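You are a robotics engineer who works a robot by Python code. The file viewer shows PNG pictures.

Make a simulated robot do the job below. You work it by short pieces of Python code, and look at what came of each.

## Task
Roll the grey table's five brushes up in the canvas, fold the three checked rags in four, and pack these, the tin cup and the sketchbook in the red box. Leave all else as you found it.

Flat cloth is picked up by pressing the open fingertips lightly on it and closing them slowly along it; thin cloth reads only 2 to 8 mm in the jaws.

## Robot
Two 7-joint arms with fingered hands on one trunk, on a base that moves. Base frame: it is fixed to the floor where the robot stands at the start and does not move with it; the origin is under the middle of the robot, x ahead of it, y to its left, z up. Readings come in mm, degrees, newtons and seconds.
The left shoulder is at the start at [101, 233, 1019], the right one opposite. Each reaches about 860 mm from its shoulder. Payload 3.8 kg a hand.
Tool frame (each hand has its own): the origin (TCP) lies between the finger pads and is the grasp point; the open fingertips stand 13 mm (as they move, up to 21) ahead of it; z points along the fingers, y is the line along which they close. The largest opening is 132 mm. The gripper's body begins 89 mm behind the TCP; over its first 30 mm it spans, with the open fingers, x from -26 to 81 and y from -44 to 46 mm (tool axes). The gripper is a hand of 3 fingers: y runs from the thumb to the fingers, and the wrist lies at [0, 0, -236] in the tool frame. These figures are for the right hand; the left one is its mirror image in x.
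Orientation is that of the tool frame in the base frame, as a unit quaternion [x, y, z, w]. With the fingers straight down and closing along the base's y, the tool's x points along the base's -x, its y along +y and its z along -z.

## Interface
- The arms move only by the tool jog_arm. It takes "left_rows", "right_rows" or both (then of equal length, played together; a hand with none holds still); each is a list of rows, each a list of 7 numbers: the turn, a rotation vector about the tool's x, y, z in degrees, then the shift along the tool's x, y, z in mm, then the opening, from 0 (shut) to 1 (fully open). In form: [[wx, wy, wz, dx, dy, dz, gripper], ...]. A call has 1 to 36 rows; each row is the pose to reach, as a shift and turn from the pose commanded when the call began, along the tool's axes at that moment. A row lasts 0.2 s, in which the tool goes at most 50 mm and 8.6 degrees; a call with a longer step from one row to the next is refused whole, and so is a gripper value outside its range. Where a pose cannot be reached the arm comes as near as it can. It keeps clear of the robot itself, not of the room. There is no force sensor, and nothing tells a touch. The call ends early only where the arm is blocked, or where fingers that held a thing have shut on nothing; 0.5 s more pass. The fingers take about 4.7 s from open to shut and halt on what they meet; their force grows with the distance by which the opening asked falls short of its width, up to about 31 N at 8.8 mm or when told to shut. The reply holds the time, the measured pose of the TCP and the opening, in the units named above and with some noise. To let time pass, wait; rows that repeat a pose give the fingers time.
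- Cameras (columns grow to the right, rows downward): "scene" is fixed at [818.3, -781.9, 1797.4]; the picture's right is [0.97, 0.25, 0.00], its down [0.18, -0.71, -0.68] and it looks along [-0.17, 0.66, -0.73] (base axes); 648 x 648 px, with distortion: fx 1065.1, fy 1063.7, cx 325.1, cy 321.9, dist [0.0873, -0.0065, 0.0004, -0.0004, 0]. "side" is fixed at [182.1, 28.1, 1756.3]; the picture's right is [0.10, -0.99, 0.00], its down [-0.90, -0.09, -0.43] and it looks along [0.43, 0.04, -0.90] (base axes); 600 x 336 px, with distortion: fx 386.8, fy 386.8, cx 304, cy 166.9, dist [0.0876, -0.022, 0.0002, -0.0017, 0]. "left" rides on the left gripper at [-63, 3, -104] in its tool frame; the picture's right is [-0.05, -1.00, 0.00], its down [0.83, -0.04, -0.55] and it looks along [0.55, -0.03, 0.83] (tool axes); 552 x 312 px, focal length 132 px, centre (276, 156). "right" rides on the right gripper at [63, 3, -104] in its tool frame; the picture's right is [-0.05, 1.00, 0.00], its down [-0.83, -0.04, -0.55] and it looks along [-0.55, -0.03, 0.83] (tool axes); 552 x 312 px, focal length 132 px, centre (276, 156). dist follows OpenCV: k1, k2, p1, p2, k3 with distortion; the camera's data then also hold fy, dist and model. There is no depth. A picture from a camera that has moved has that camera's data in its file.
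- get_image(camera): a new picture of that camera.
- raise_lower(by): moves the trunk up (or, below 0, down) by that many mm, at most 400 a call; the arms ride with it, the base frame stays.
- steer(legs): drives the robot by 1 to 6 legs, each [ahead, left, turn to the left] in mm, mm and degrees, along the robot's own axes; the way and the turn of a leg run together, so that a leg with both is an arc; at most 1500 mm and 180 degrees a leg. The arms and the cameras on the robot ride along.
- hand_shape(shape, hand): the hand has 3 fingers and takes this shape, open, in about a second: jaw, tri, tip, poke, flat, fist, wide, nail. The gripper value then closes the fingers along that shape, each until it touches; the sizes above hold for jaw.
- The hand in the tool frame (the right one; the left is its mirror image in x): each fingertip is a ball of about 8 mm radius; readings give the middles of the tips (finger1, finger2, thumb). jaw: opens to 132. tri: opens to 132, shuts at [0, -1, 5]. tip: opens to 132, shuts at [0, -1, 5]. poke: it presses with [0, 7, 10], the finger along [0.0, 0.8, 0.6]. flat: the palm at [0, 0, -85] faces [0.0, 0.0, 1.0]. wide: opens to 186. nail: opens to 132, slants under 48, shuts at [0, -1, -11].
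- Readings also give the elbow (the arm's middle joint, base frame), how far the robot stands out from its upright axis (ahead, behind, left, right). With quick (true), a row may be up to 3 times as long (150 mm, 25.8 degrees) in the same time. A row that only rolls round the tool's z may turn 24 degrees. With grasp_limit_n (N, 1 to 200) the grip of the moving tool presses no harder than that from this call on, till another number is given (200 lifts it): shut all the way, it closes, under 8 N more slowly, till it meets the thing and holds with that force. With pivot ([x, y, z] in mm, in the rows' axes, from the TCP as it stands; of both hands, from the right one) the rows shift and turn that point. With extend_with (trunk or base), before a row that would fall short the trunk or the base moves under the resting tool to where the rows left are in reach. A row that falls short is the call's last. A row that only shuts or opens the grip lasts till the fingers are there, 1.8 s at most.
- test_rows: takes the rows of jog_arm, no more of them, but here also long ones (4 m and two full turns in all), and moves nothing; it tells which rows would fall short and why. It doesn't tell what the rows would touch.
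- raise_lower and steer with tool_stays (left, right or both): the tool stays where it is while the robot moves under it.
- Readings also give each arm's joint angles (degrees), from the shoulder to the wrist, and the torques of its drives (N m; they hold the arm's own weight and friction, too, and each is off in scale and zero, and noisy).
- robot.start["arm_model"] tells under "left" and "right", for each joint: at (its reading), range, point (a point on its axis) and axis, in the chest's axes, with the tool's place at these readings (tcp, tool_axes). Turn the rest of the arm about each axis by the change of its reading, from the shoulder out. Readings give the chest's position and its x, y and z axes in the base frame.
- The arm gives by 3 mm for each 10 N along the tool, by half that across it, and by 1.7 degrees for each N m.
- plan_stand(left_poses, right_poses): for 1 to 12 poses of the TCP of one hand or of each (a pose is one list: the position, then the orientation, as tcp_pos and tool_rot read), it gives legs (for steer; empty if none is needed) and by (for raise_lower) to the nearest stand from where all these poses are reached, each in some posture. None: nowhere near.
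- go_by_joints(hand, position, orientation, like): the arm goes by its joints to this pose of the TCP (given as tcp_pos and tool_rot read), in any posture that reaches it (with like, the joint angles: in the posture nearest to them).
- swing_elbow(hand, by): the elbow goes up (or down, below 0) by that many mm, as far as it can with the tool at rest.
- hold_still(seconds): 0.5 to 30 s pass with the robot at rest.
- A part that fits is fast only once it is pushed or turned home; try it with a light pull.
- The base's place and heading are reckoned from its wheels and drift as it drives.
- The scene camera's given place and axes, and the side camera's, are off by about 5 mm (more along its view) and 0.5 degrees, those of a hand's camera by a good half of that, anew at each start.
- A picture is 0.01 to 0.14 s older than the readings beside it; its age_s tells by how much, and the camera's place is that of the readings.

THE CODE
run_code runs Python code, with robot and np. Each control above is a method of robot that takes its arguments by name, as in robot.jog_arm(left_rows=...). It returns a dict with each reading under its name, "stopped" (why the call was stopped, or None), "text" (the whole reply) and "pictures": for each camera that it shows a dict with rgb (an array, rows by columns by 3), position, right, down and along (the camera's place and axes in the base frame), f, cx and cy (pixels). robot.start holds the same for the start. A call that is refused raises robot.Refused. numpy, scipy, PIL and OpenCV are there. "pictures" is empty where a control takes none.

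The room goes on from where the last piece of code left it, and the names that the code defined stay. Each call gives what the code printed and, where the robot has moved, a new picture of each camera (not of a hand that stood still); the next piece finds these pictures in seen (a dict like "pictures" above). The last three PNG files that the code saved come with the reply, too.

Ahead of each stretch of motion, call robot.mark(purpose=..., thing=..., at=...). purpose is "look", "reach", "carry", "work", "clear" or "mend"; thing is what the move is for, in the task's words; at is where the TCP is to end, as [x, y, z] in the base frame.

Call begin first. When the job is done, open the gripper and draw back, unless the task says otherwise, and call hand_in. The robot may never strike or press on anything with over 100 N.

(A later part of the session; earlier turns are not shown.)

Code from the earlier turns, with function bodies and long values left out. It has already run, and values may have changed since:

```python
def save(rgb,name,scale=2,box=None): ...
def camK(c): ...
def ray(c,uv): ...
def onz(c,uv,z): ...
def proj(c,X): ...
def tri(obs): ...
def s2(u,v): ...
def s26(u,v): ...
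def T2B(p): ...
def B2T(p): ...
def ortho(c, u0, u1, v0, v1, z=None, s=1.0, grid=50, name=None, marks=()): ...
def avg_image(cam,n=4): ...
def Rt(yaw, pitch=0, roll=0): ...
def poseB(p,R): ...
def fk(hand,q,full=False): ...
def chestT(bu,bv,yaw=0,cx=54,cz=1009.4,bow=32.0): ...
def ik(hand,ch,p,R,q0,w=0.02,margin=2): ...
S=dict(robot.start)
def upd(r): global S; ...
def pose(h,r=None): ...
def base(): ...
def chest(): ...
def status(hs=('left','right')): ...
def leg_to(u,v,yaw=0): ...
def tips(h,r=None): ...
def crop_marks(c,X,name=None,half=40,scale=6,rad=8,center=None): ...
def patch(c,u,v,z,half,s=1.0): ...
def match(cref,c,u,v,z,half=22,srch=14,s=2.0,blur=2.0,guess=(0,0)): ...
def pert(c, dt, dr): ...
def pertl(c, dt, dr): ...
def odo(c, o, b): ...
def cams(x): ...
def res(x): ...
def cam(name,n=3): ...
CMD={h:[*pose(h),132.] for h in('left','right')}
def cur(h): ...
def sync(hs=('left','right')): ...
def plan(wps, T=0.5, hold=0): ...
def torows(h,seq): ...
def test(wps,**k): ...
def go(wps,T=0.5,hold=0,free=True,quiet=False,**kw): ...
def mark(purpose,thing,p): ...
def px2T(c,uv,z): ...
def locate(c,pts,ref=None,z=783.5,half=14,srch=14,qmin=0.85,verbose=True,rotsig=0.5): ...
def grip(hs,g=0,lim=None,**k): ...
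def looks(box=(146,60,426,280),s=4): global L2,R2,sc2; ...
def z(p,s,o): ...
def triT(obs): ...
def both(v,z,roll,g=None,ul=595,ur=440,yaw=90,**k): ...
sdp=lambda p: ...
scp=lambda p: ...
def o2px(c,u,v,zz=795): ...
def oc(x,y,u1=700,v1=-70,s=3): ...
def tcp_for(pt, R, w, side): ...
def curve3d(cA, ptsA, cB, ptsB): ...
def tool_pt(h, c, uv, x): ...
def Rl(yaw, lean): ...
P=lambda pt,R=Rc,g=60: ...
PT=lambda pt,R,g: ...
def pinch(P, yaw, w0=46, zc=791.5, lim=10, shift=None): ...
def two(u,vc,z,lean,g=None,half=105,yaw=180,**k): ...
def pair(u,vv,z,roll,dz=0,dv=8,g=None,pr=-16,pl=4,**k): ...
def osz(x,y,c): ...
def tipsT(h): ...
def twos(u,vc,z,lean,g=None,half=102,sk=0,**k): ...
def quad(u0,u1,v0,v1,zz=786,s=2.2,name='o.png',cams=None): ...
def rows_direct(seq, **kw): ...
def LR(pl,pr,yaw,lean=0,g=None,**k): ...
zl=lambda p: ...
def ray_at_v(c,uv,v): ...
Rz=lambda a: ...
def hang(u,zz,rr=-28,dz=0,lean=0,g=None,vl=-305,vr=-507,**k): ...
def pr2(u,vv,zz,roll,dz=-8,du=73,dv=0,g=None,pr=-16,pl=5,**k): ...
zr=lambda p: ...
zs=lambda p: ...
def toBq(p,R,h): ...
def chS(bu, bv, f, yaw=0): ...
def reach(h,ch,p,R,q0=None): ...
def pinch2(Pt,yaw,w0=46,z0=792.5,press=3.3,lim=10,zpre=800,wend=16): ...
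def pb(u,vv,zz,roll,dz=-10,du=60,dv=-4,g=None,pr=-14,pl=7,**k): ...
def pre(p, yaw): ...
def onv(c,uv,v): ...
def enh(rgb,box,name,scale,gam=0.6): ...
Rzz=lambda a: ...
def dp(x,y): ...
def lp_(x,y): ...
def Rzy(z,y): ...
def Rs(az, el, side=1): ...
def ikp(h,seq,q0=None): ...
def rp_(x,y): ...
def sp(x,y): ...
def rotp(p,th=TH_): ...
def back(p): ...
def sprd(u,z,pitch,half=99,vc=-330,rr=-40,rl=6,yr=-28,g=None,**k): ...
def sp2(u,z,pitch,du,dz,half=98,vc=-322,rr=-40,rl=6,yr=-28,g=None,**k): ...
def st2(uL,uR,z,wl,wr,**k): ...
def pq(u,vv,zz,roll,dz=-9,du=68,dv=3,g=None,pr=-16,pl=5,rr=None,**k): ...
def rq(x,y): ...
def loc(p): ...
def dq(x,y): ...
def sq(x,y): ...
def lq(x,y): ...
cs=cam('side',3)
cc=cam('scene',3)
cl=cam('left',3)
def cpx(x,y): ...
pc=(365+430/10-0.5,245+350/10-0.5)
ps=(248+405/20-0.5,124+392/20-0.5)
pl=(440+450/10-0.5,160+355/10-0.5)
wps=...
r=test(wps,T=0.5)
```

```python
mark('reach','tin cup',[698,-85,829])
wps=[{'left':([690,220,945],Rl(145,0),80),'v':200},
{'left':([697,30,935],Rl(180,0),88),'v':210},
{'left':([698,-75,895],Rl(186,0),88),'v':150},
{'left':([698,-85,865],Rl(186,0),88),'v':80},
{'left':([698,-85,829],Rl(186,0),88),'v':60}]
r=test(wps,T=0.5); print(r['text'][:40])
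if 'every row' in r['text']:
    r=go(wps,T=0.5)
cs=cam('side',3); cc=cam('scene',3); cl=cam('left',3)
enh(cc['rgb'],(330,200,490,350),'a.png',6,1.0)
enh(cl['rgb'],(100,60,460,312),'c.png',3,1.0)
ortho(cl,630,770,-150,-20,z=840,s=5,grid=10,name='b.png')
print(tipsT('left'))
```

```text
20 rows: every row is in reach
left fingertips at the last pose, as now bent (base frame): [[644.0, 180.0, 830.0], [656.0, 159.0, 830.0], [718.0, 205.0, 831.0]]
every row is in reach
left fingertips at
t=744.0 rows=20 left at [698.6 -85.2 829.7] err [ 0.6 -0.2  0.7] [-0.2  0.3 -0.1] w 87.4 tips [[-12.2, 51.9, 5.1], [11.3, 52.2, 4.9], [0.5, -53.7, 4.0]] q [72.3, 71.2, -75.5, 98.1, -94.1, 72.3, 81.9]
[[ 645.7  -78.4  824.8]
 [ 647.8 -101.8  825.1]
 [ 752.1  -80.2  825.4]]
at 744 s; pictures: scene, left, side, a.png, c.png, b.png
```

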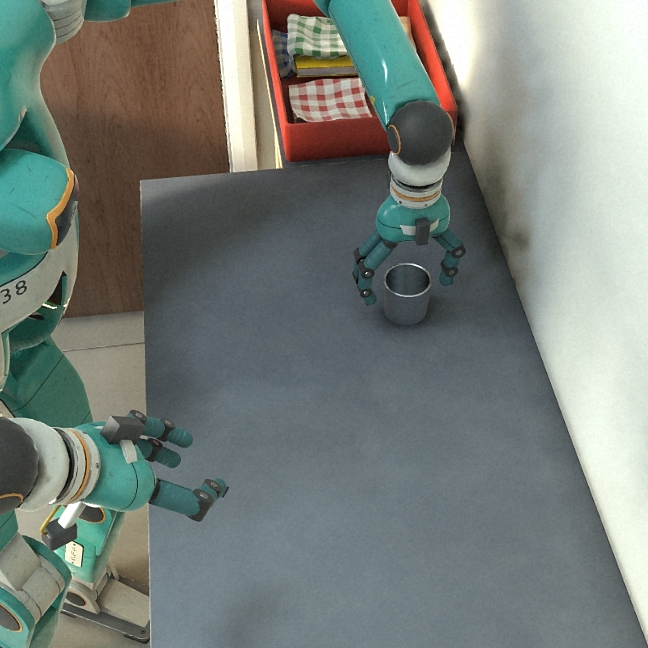

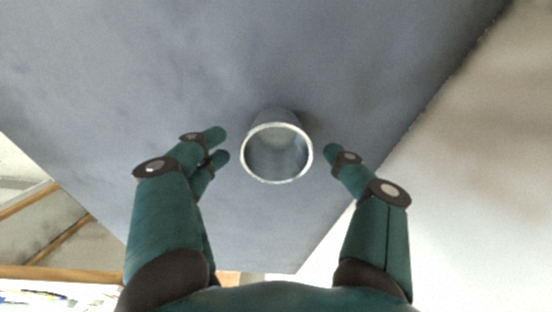

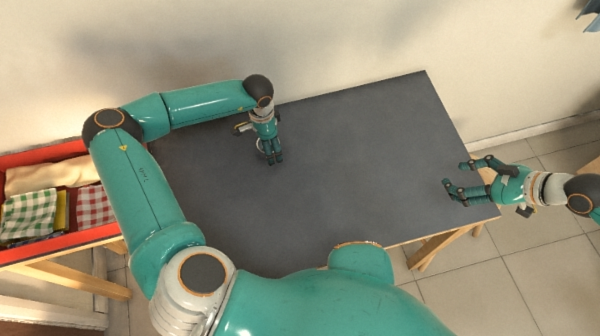

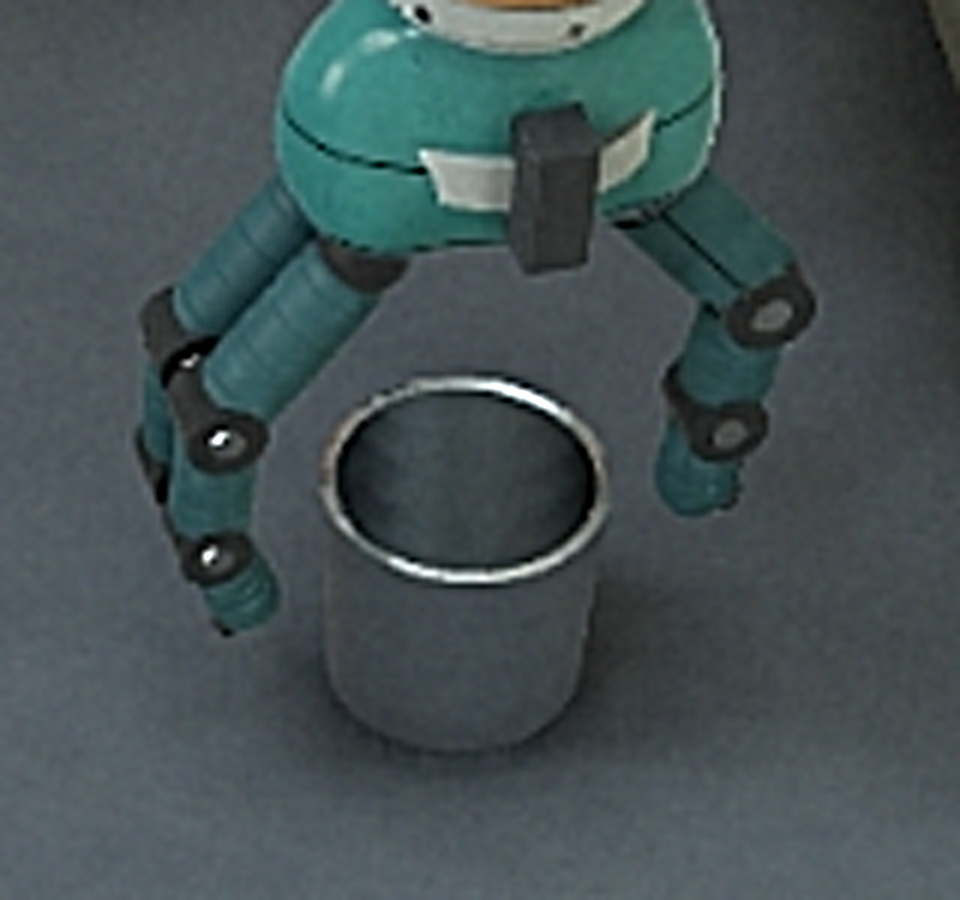

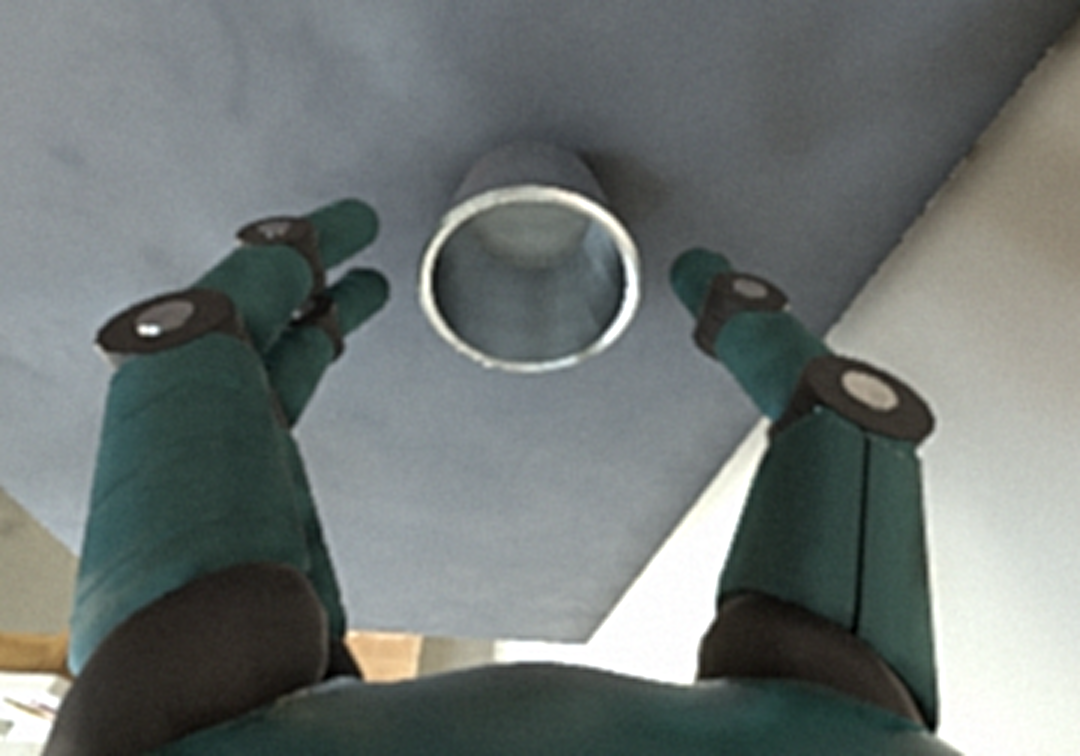

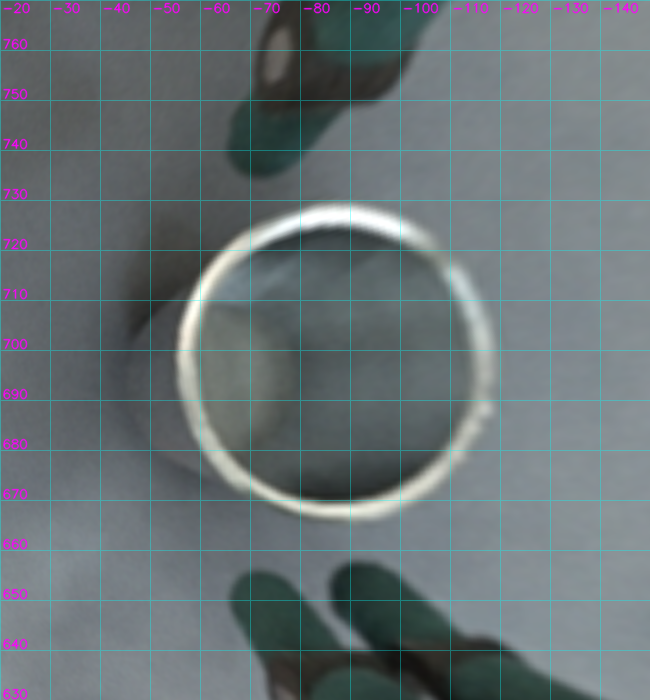

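```python
grip(['left'],0,12)
status()
cl=cam('left',3); cc=cam('scene',3)
enh(cc['rgb'],(330,200,490,350),'a.png',6,1.0)
enh(cl['rgb'],(100,60,460,312),'c.png',3,1.0)
```

```text
t=746.2 rows=1 left at [698.6 -85.1 829.6] err [ 0.4 -0.   0.4] [-0.2  0.  -0.1] w 53.0 tips [[-12.3, 32.6, 4.8], [12.3, 33.5, 5.0], [0.4, -36.3, 3.7]] q [72.2, 71.2, -75.5, 98.2, -94.1, 72.3, 81.9]
t 746.2 base [143.2 -95.3 -32.5] chest [ 137.6  -92.6 1175.2] bow 9.9 [-472.0, 10.0]
left [704.4 -82.6 834.9] y [-0.99, -0.1, 0.0] z [-0.0, -0.0, -1.0] w 53.0 q [72.2, 71.2, -75.5, 98.2, -94.1, 72.3, 81.9] tips [[-12.3, 32.6, 4.8], [12.3, 33.5, 5.0], [0.4, -36.3, 3.7]]
right [ 420.3 -448.   990.2] y [-0.57, 0.82, 0.0] z [0.58, 0.41, -0.7] w 39.7 q [91.1, 88.9, -90.3, 126.9, -70.2, 27.1, 66.5] tips [[12.5, 29.0, 5.7], [-11.8, 29.4, 6.1], [0.0, -30.7, 4.6]]
at 746 s; pictures: scene, left, side, a.png, c.png
```

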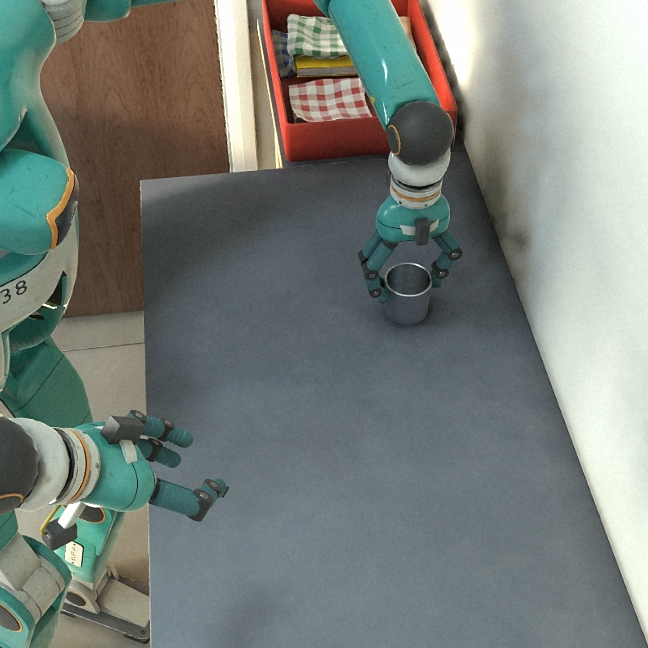

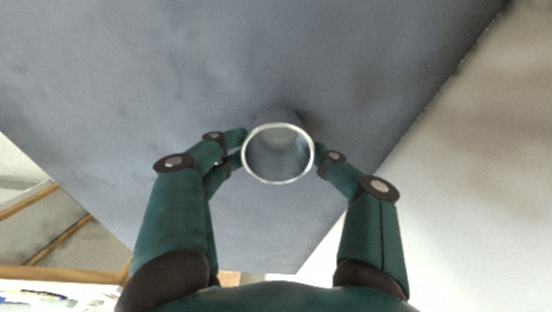

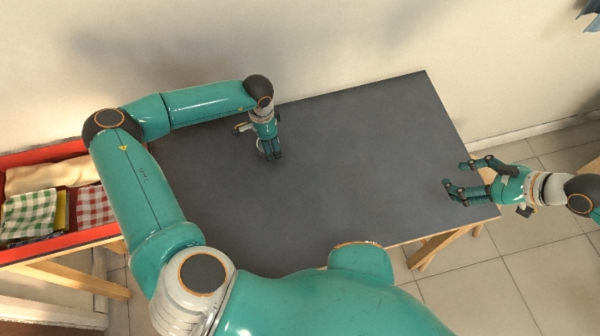

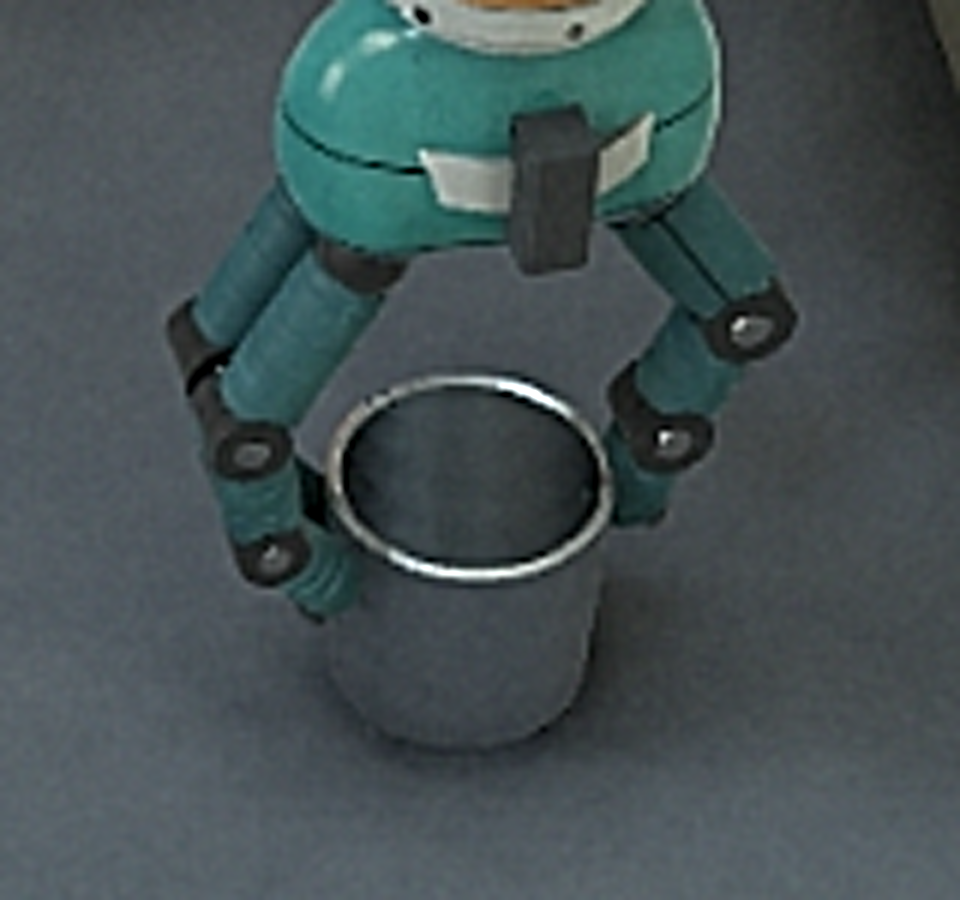

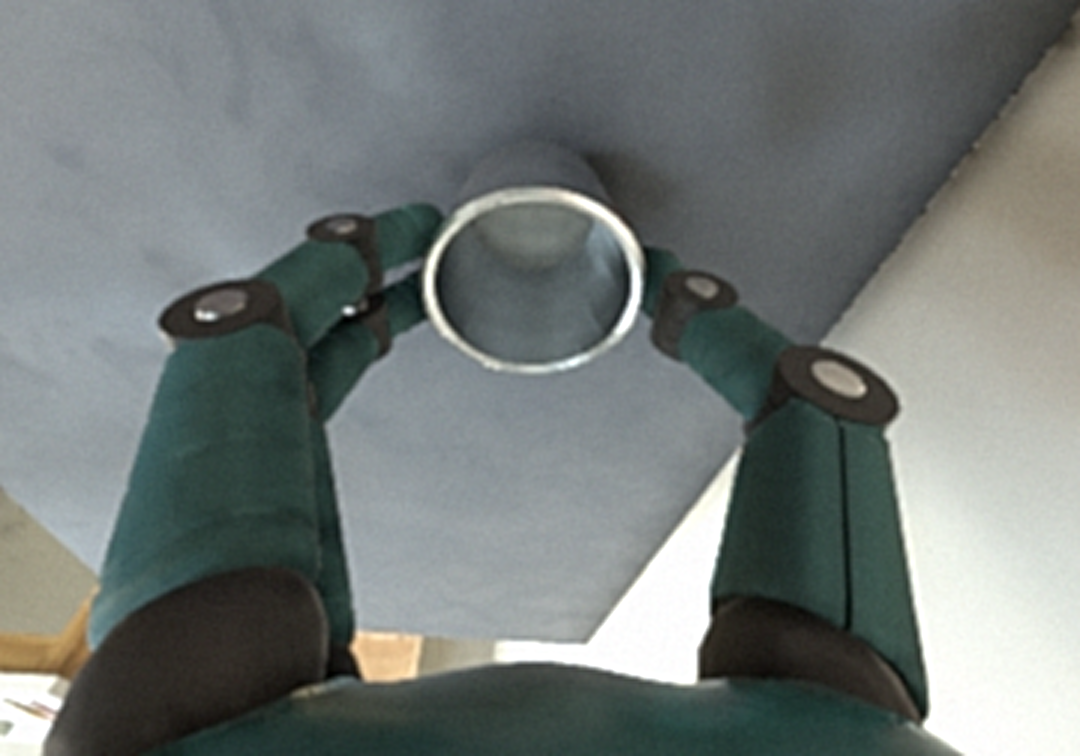

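```python
mark('carry','tin cup',[759,294,835])
wps=[{'left':([698,-80,862],Rl(186,0),None),'v':70},
{'left':([715,30,925],Rl(186,0),None),'v':170},
{'left':([748,215,938],Rl(186,0),None),'v':200},
{'left':([758,288,928],Rl(186,0),None),'v':130},
{'left':([759,295,900],Rl(186,0),None),'v':70}]
r=test(wps,T=0.5); print(r['text'][:40])
if 'every row' in r['text']:
    r=go(wps,T=0.5)
cs=cam('side',3); cc=cam('scene',3); cl=cam('left',3)
enh(cc['rgb'],(300,0,500,200),'a.png',5,1.0)
enh(cl['rgb'],(100,20,460,272),'c.png',3,1.0)
ortho(cl,680,850,220,400,z=857,s=5,grid=10,name='b.png')
print(tipsT('left'))
```

```text
18 rows: every row is in reach
left fingertips at the last pose, as now bent (base frame): [[563.0, 558.0, 901.0], [574.0, 536.0, 901.0], [630.0, 580.0, 902.0]]
every row is in reach
left fingertips at
t=750.4 rows=18 left at [758.6 295.3 900.5] err [-0.4  0.3  0.5] [-0.  -0.2 -0.3] w 53.0 tips [[-12.3, 32.6, 4.8], [12.3, 33.5, 5.0], [0.4, -36.3, 3.7]] q [54.0, 109.5, -76.6, 80.7, -63.6, 63.2, 18.7]
[[725.  304.3 895.6]
 [726.5 279.7 895.4]
 [794.8 298.6 896.9]]
at 750 s; pictures: scene, left, side, a.png, c.png, b.png
```

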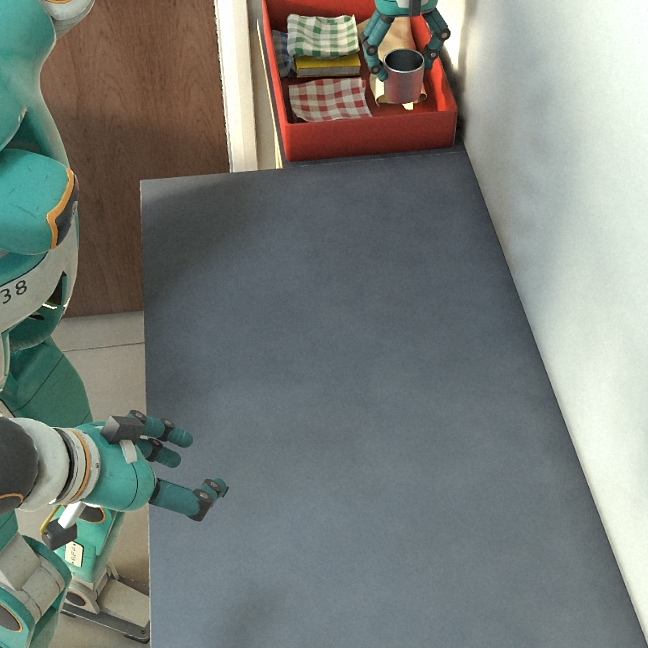

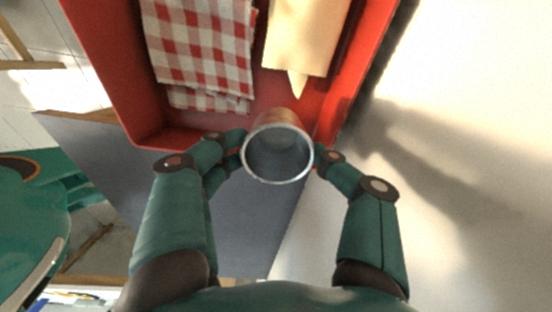

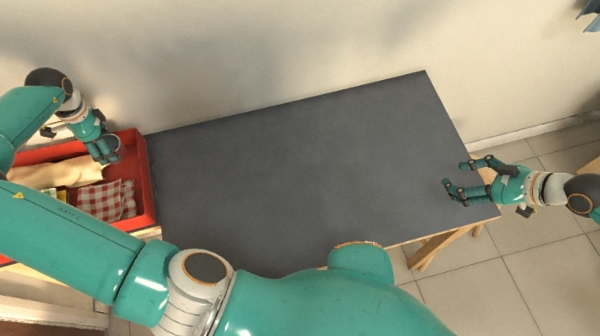

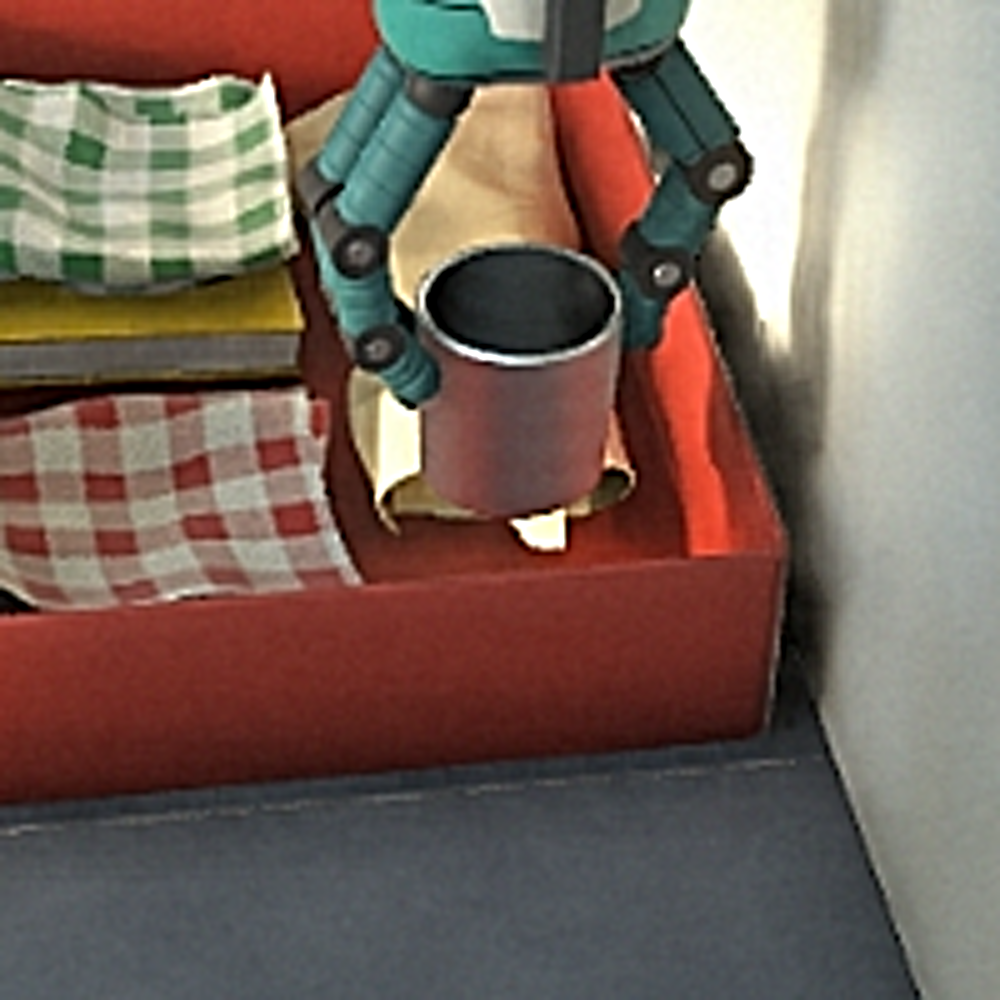

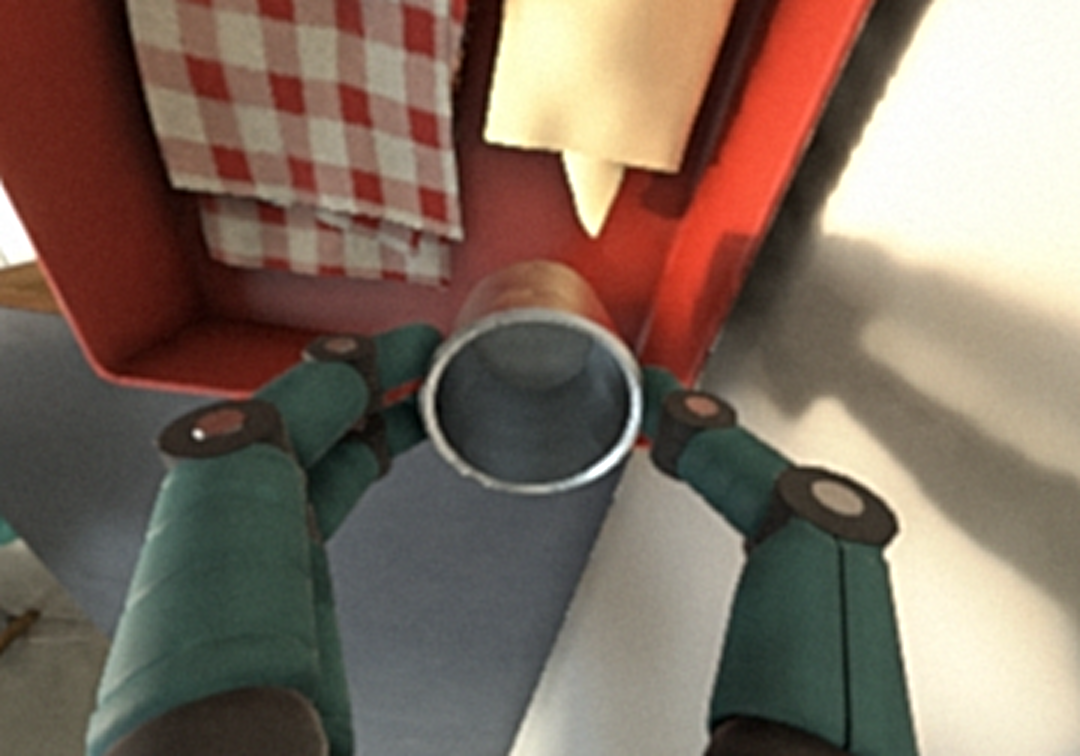

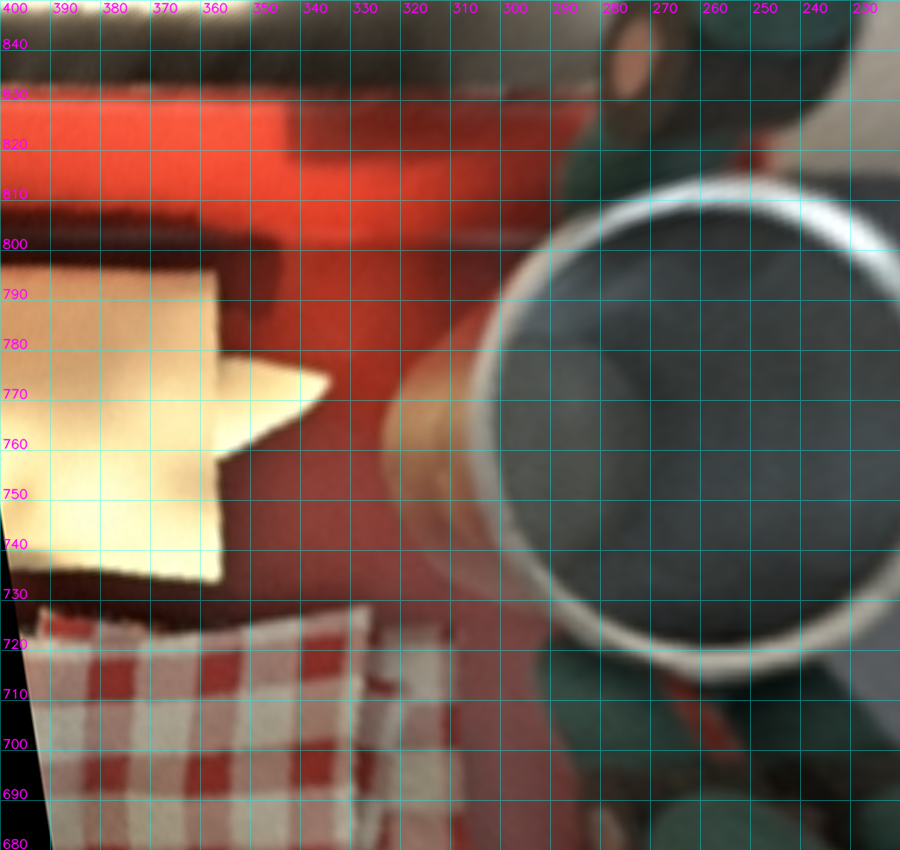

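```python
wps=[{'left':([759,294,850],Rl(186,0),None),'v':70},
{'left':([759,294,835],Rl(186,0),None),'v':30}]
r=go(wps,T=0.5)
print(S.get('left_joint_torques',None))
cs=cam('side',3); cc=cam('scene',3); cl=cam('left',3)
enh(cc['rgb'],(300,0,500,200),'a.png',5,1.0)
enh(cl['rgb'],(100,20,460,272),'c.png',3,1.0)
print(tipsT('left'))
```

```text
t=752.5 rows=9 left at [758.4 294.3 835. ] err [-0.6  0.3  0. ] [-0.2  0.   0.4] w 53.0 tips [[-12.3, 32.6, 4.8], [12.3, 33.5, 5.0], [0.4, -36.3, 3.7]] q [56.1, 103.5, -86.6, 78.0, -62.4, 54.6, 18.3]
None
[[724.7 302.9 830.2]
 [726.5 278.3 830.1]
 [794.6 298.  831.3]]
at 753 s; pictures: scene, left, side, a.png, c.png
```

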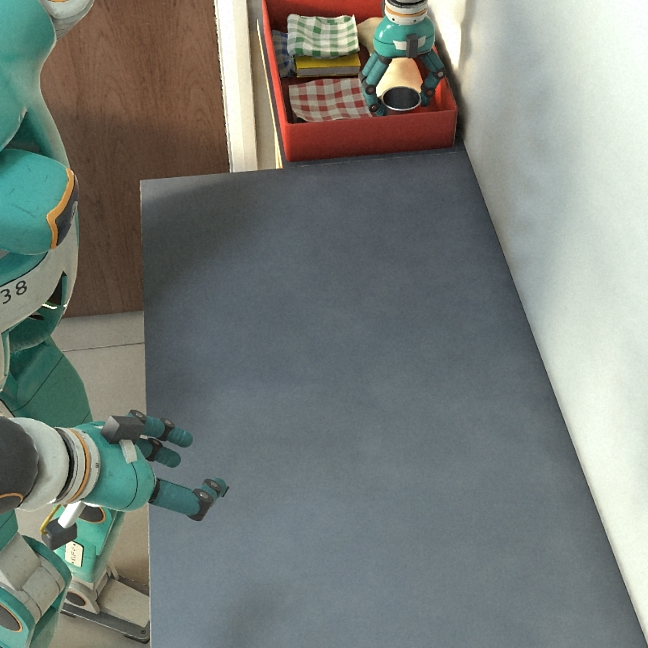

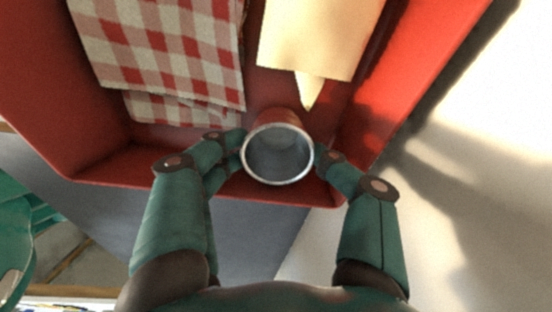

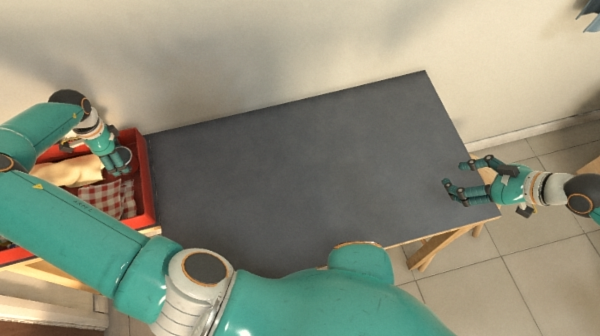

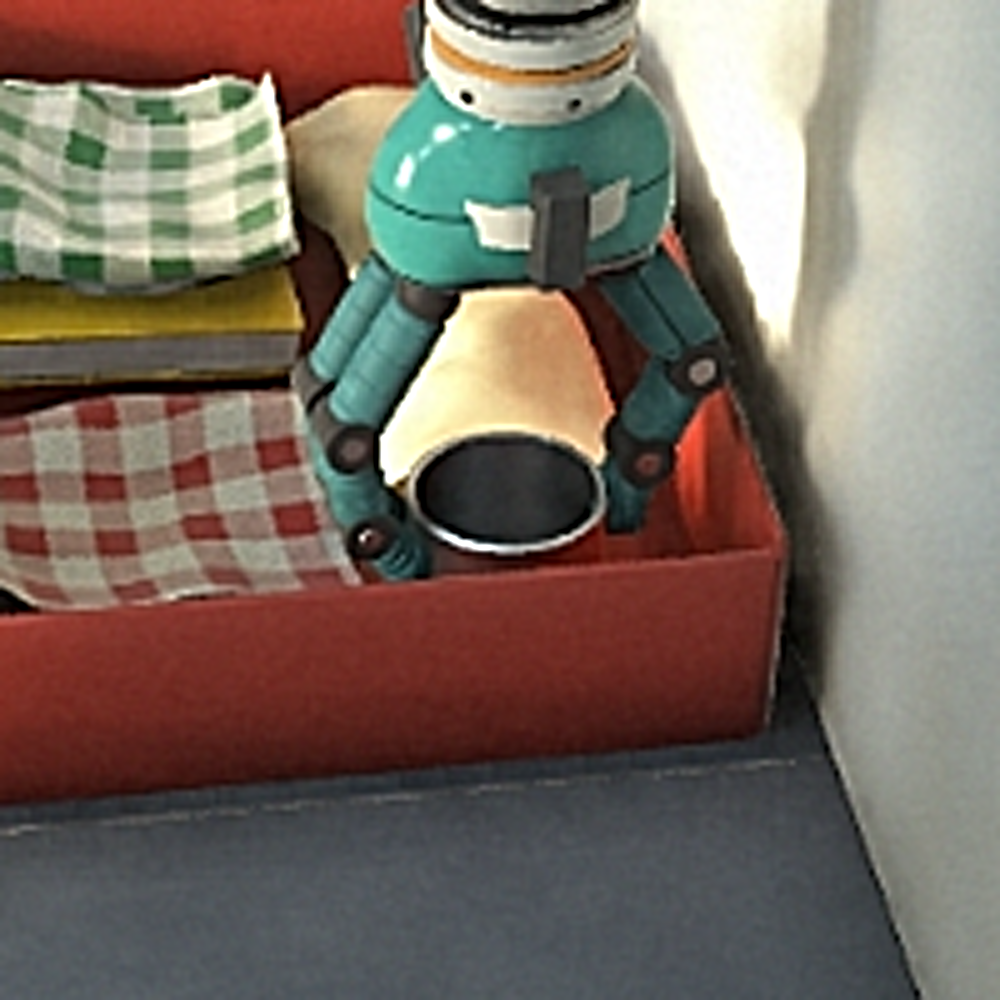

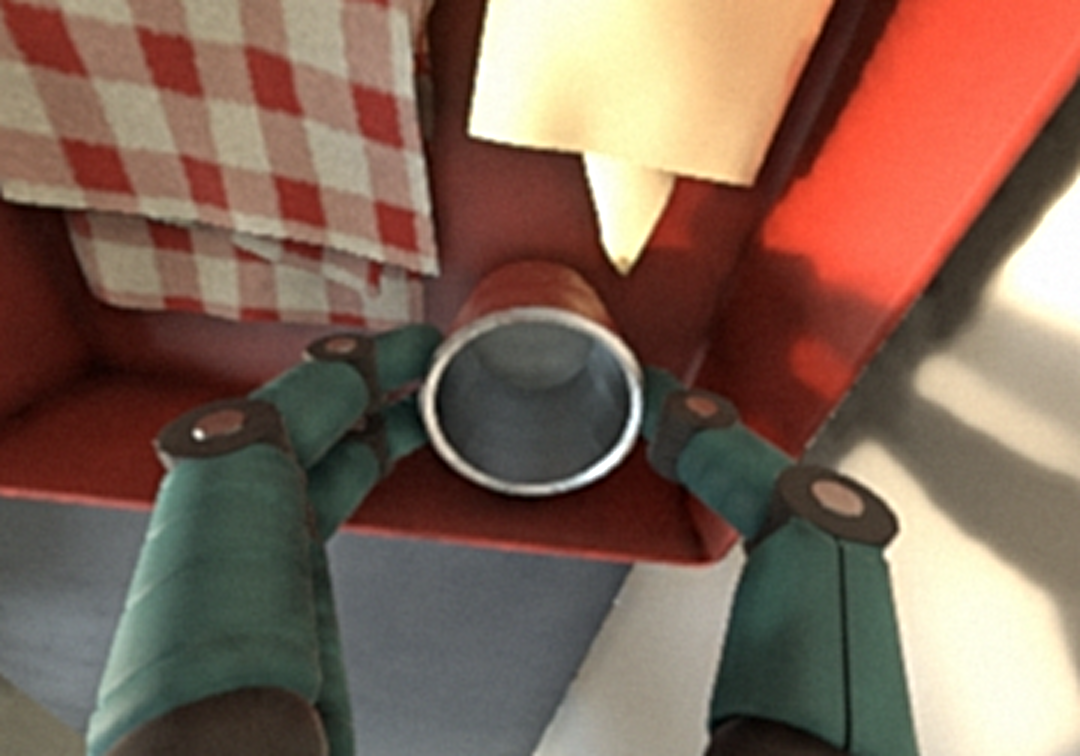

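```python
CMD['left'][2]=S['left_grip_width']
mark('clear','tin cup',[575,200,1010])
wps=[{'left':([759,294,834],Rl(186,0),72),'t':0.8},
{'left':([758.5,294,880],Rl(186,0),73),'v':70},
{'left':([735,285,945],Rl(180,0),85),'v':150},
{'left':([575,200,1010],Rl(150,0),100),'v':190}]
r=test(wps,T=0.5); print(r['text'][:40])
CH=chest(); ikp('left',[(w['left'][0],w['left'][1]) for w in wps])
```

```text
17 rows: every row is in reach
left fingertips at the last pose, as now bent (base frame): [[432.0, 421.0, 1010.0], [428.0, 398.0, 1010.0], [499.0, 400.0, 1011.0]]
every row is in reach
left fingertips at
left [759 294 834] e 0.0 er 0.0 [ 56. 103. -87.  78. -63.  55.  18.] elbow [ 515.  323. 1237.]
left [758. 294. 880.] e 0.0 er 0.0 [ 59. 108. -84.  80. -64.  60.  19.] elbow [ 500.  330. 1258.]
left [735 285 945] e 0.0 er 0.0 [ 62. 116. -80.  89. -65.  67.  17.] elbow [ 466.  343. 1290.]
left [ 575  200 1010] e 0.0 er 0.0 [ 69. 140. -73. 131. -66.  69.   9.] elbow [ 346.  361. 1347.]
at 753 s; pictures: scene, side
```

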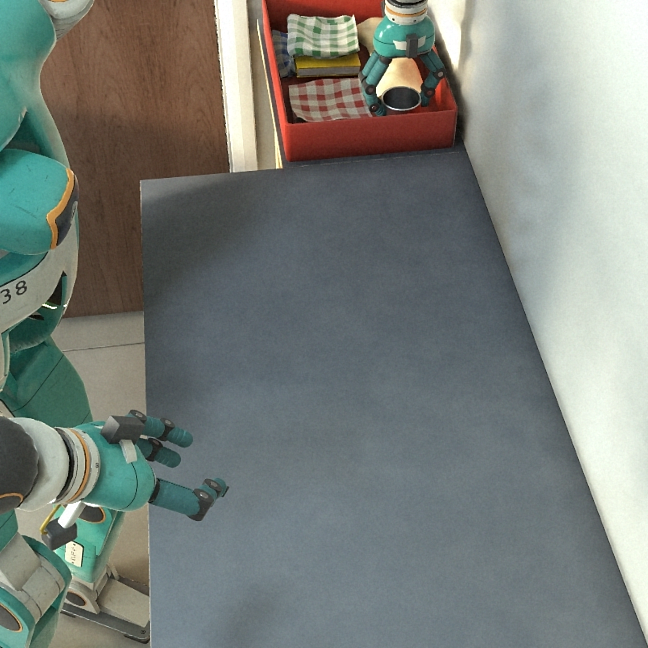

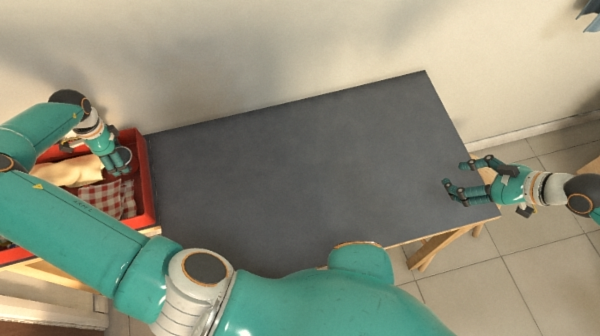

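```python
mark('clear','tin cup',[535,265,985])
wps=[{'left':([759,294,834],Rl(186,0),72),'t':0.8},
{'left':([758.5,294,880],Rl(186,0),73),'v':70},
{'left':([730,290,945],Rl(180,0),85),'v':150},
{'left':([535,265,985],Rl(145,0),100),'v':190}]
r=test(wps,T=0.5); print(r['text'][:40])
if 'every row' in r['text']:
    r=go(wps,T=0.5)
status()
cs=cam('side',3); cc=cam('scene',5); cl=cam('left',3)
enh(cc['rgb'],(240,0,480,200),'a.png',5,1.0)
enh(cs['rgb'],(0,110,220,280),'b.png',6,1.0)
```

```text
18 rows: left hand would fall short: row 17, 18 (row 17: joint 2 at its end (1 is at the shoulder); short by 12.0 mm and 2.0 degrees; another posture of the arm reaches the last pose; with extend_with the robot looks for a place from which the rows are in reach)
left fingertips at the last pose, as now bent (base frame): [[372.0, 469.0, 985.0], [366.0, 446.0, 985.0], [437.0, 442.0, 986.0]]
left hand would fall short: row 17, 18 (
t 752.5 base [143.2 -95.3 -32.5] chest [ 137.8  -92.7 1175.1] bow 10.0 [-472.0, 10.0]
left [764.2 296.8 840.3] y [-0.99, -0.11, 0.0] z [-0.0, -0.0, -1.0] w 53.0 q [56.1, 103.5, -86.6, 78.0, -62.4, 54.6, 18.3] tips [[-12.3, 32.6, 4.8], [12.3, 33.5, 5.0], [0.4, -36.3, 3.7]]
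right [ 420.3 -448.   990.4] y [-0.57, 0.82, 0.0] z [0.58, 0.41, -0.7] w 39.7 q [91.2, 88.9, -90.3, 127.0, -70.3, 27.1, 66.5] tips [[12.5, 29.0, 5.7], [-11.8, 29.4, 6.1], [0.0, -30.7, 4.6]]
at 753 s; pictures: scene, side, a.png, b.png
```

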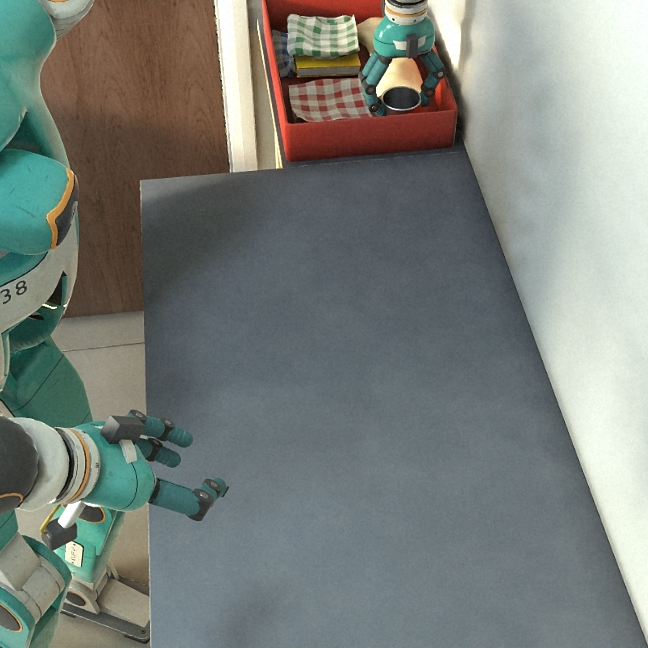

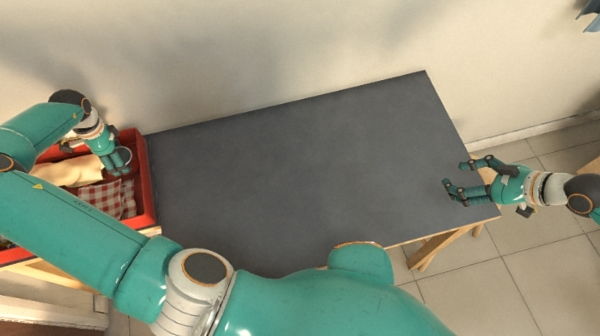

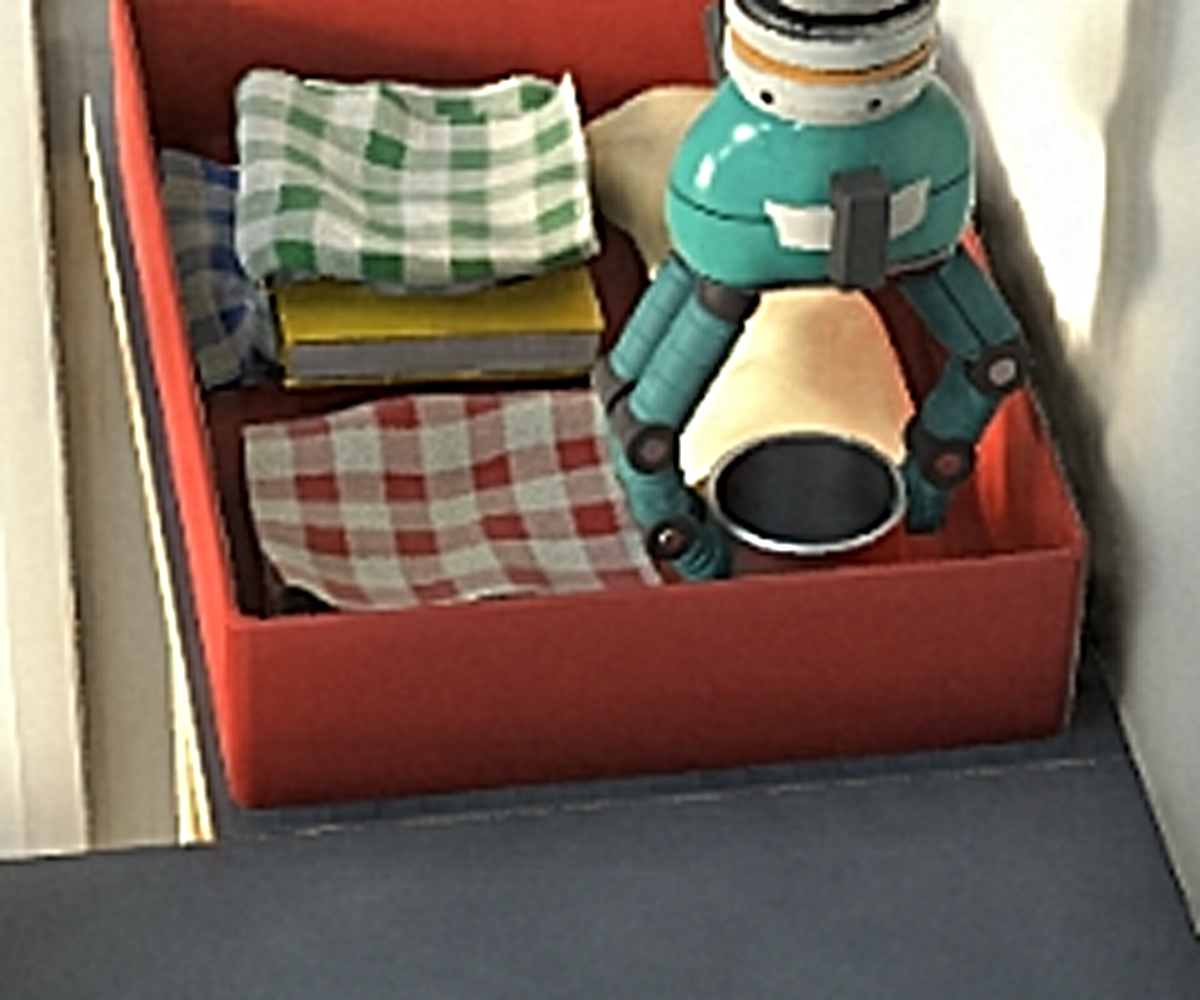

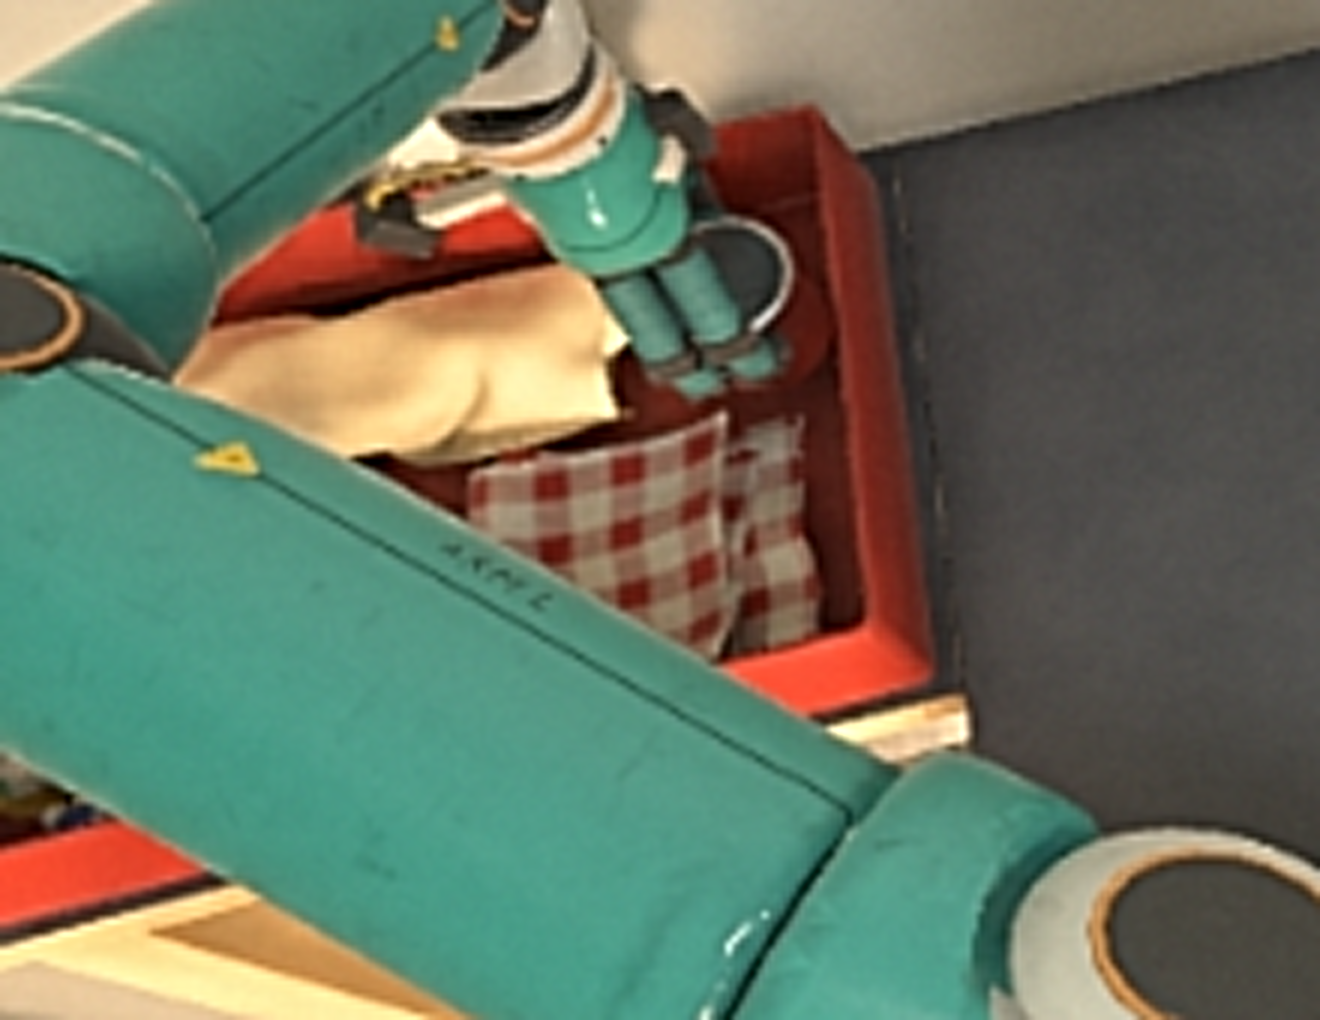

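```python
CMD['left'][2]=S['left_grip_width']
mark('clear','tin cup',[570,195,1000])
wps=[{'left':([759,294,834],Rl(186,0),72),'t':0.8},
{'left':([758.5,294,880],Rl(186,0),73),'v':70},
{'left':([735,285,945],Rl(180,0),85),'v':150},
{'left':([570,195,1000],Rl(150,0),100),'v':190}]
r=test(wps,T=0.5); print(r['text'][:40])
if 'every row' in r['text']:
    r=go(wps,T=0.5)
status()
cs=cam('side',3); cc=cam('scene',5); cl=cam('left',3)
enh(cc['rgb'],(240,0,480,200),'a.png',5,1.0)
enh(cs['rgb'],(0,110,220,280),'b.png',6,1.0)
```

```text
17 rows: every row is in reach
left fingertips at the last pose, as now bent (base frame): [[430.0, 415.0, 1000.0], [425.0, 391.0, 1000.0], [496.0, 393.0, 1001.0]]
every row is in reach
left fingertips at
t=757.0 rows=17 left at [ 569.9  194.8 1000.2] err [-0.1 -0.2  0.2] [ 0.1 -0.1 -0. ] w 98.4 tips [[-12.2, 56.2, 4.8], [12.1, 56.8, 4.9], [-0.5, -59.1, 3.9]] q [66.2, 139.4, -73.2, 133.0, -67.6, 66.4, 11.4]
t 757.0 base [143.2 -95.3 -32.5] chest [ 136.7  -92.1 1176.1] bow 9.6 [-472.0, 10.0]
left [ 575.7  197.3 1005.5] y [-0.87, 0.5, 0.0] z [0.0, 0.0, -1.0] w 98.4 q [66.2, 139.4, -73.2, 133.0, -67.6, 66.4, 11.4] tips [[-12.2, 56.2, 4.8], [12.1, 56.8, 4.9], [-0.5, -59.1, 3.9]]
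right [ 420.3 -447.9  990.1] y [-0.57, 0.82, 0.0] z [0.58, 0.41, -0.7] w 39.7 q [90.8, 88.6, -90.5, 126.7, -70.2, 27.0, 66.2] tips [[12.5, 29.0, 5.7], [-11.8, 29.4, 6.1], [0.0, -30.7, 4.6]]
at 757 s; pictures: scene, left, side, a.png, b.png
```

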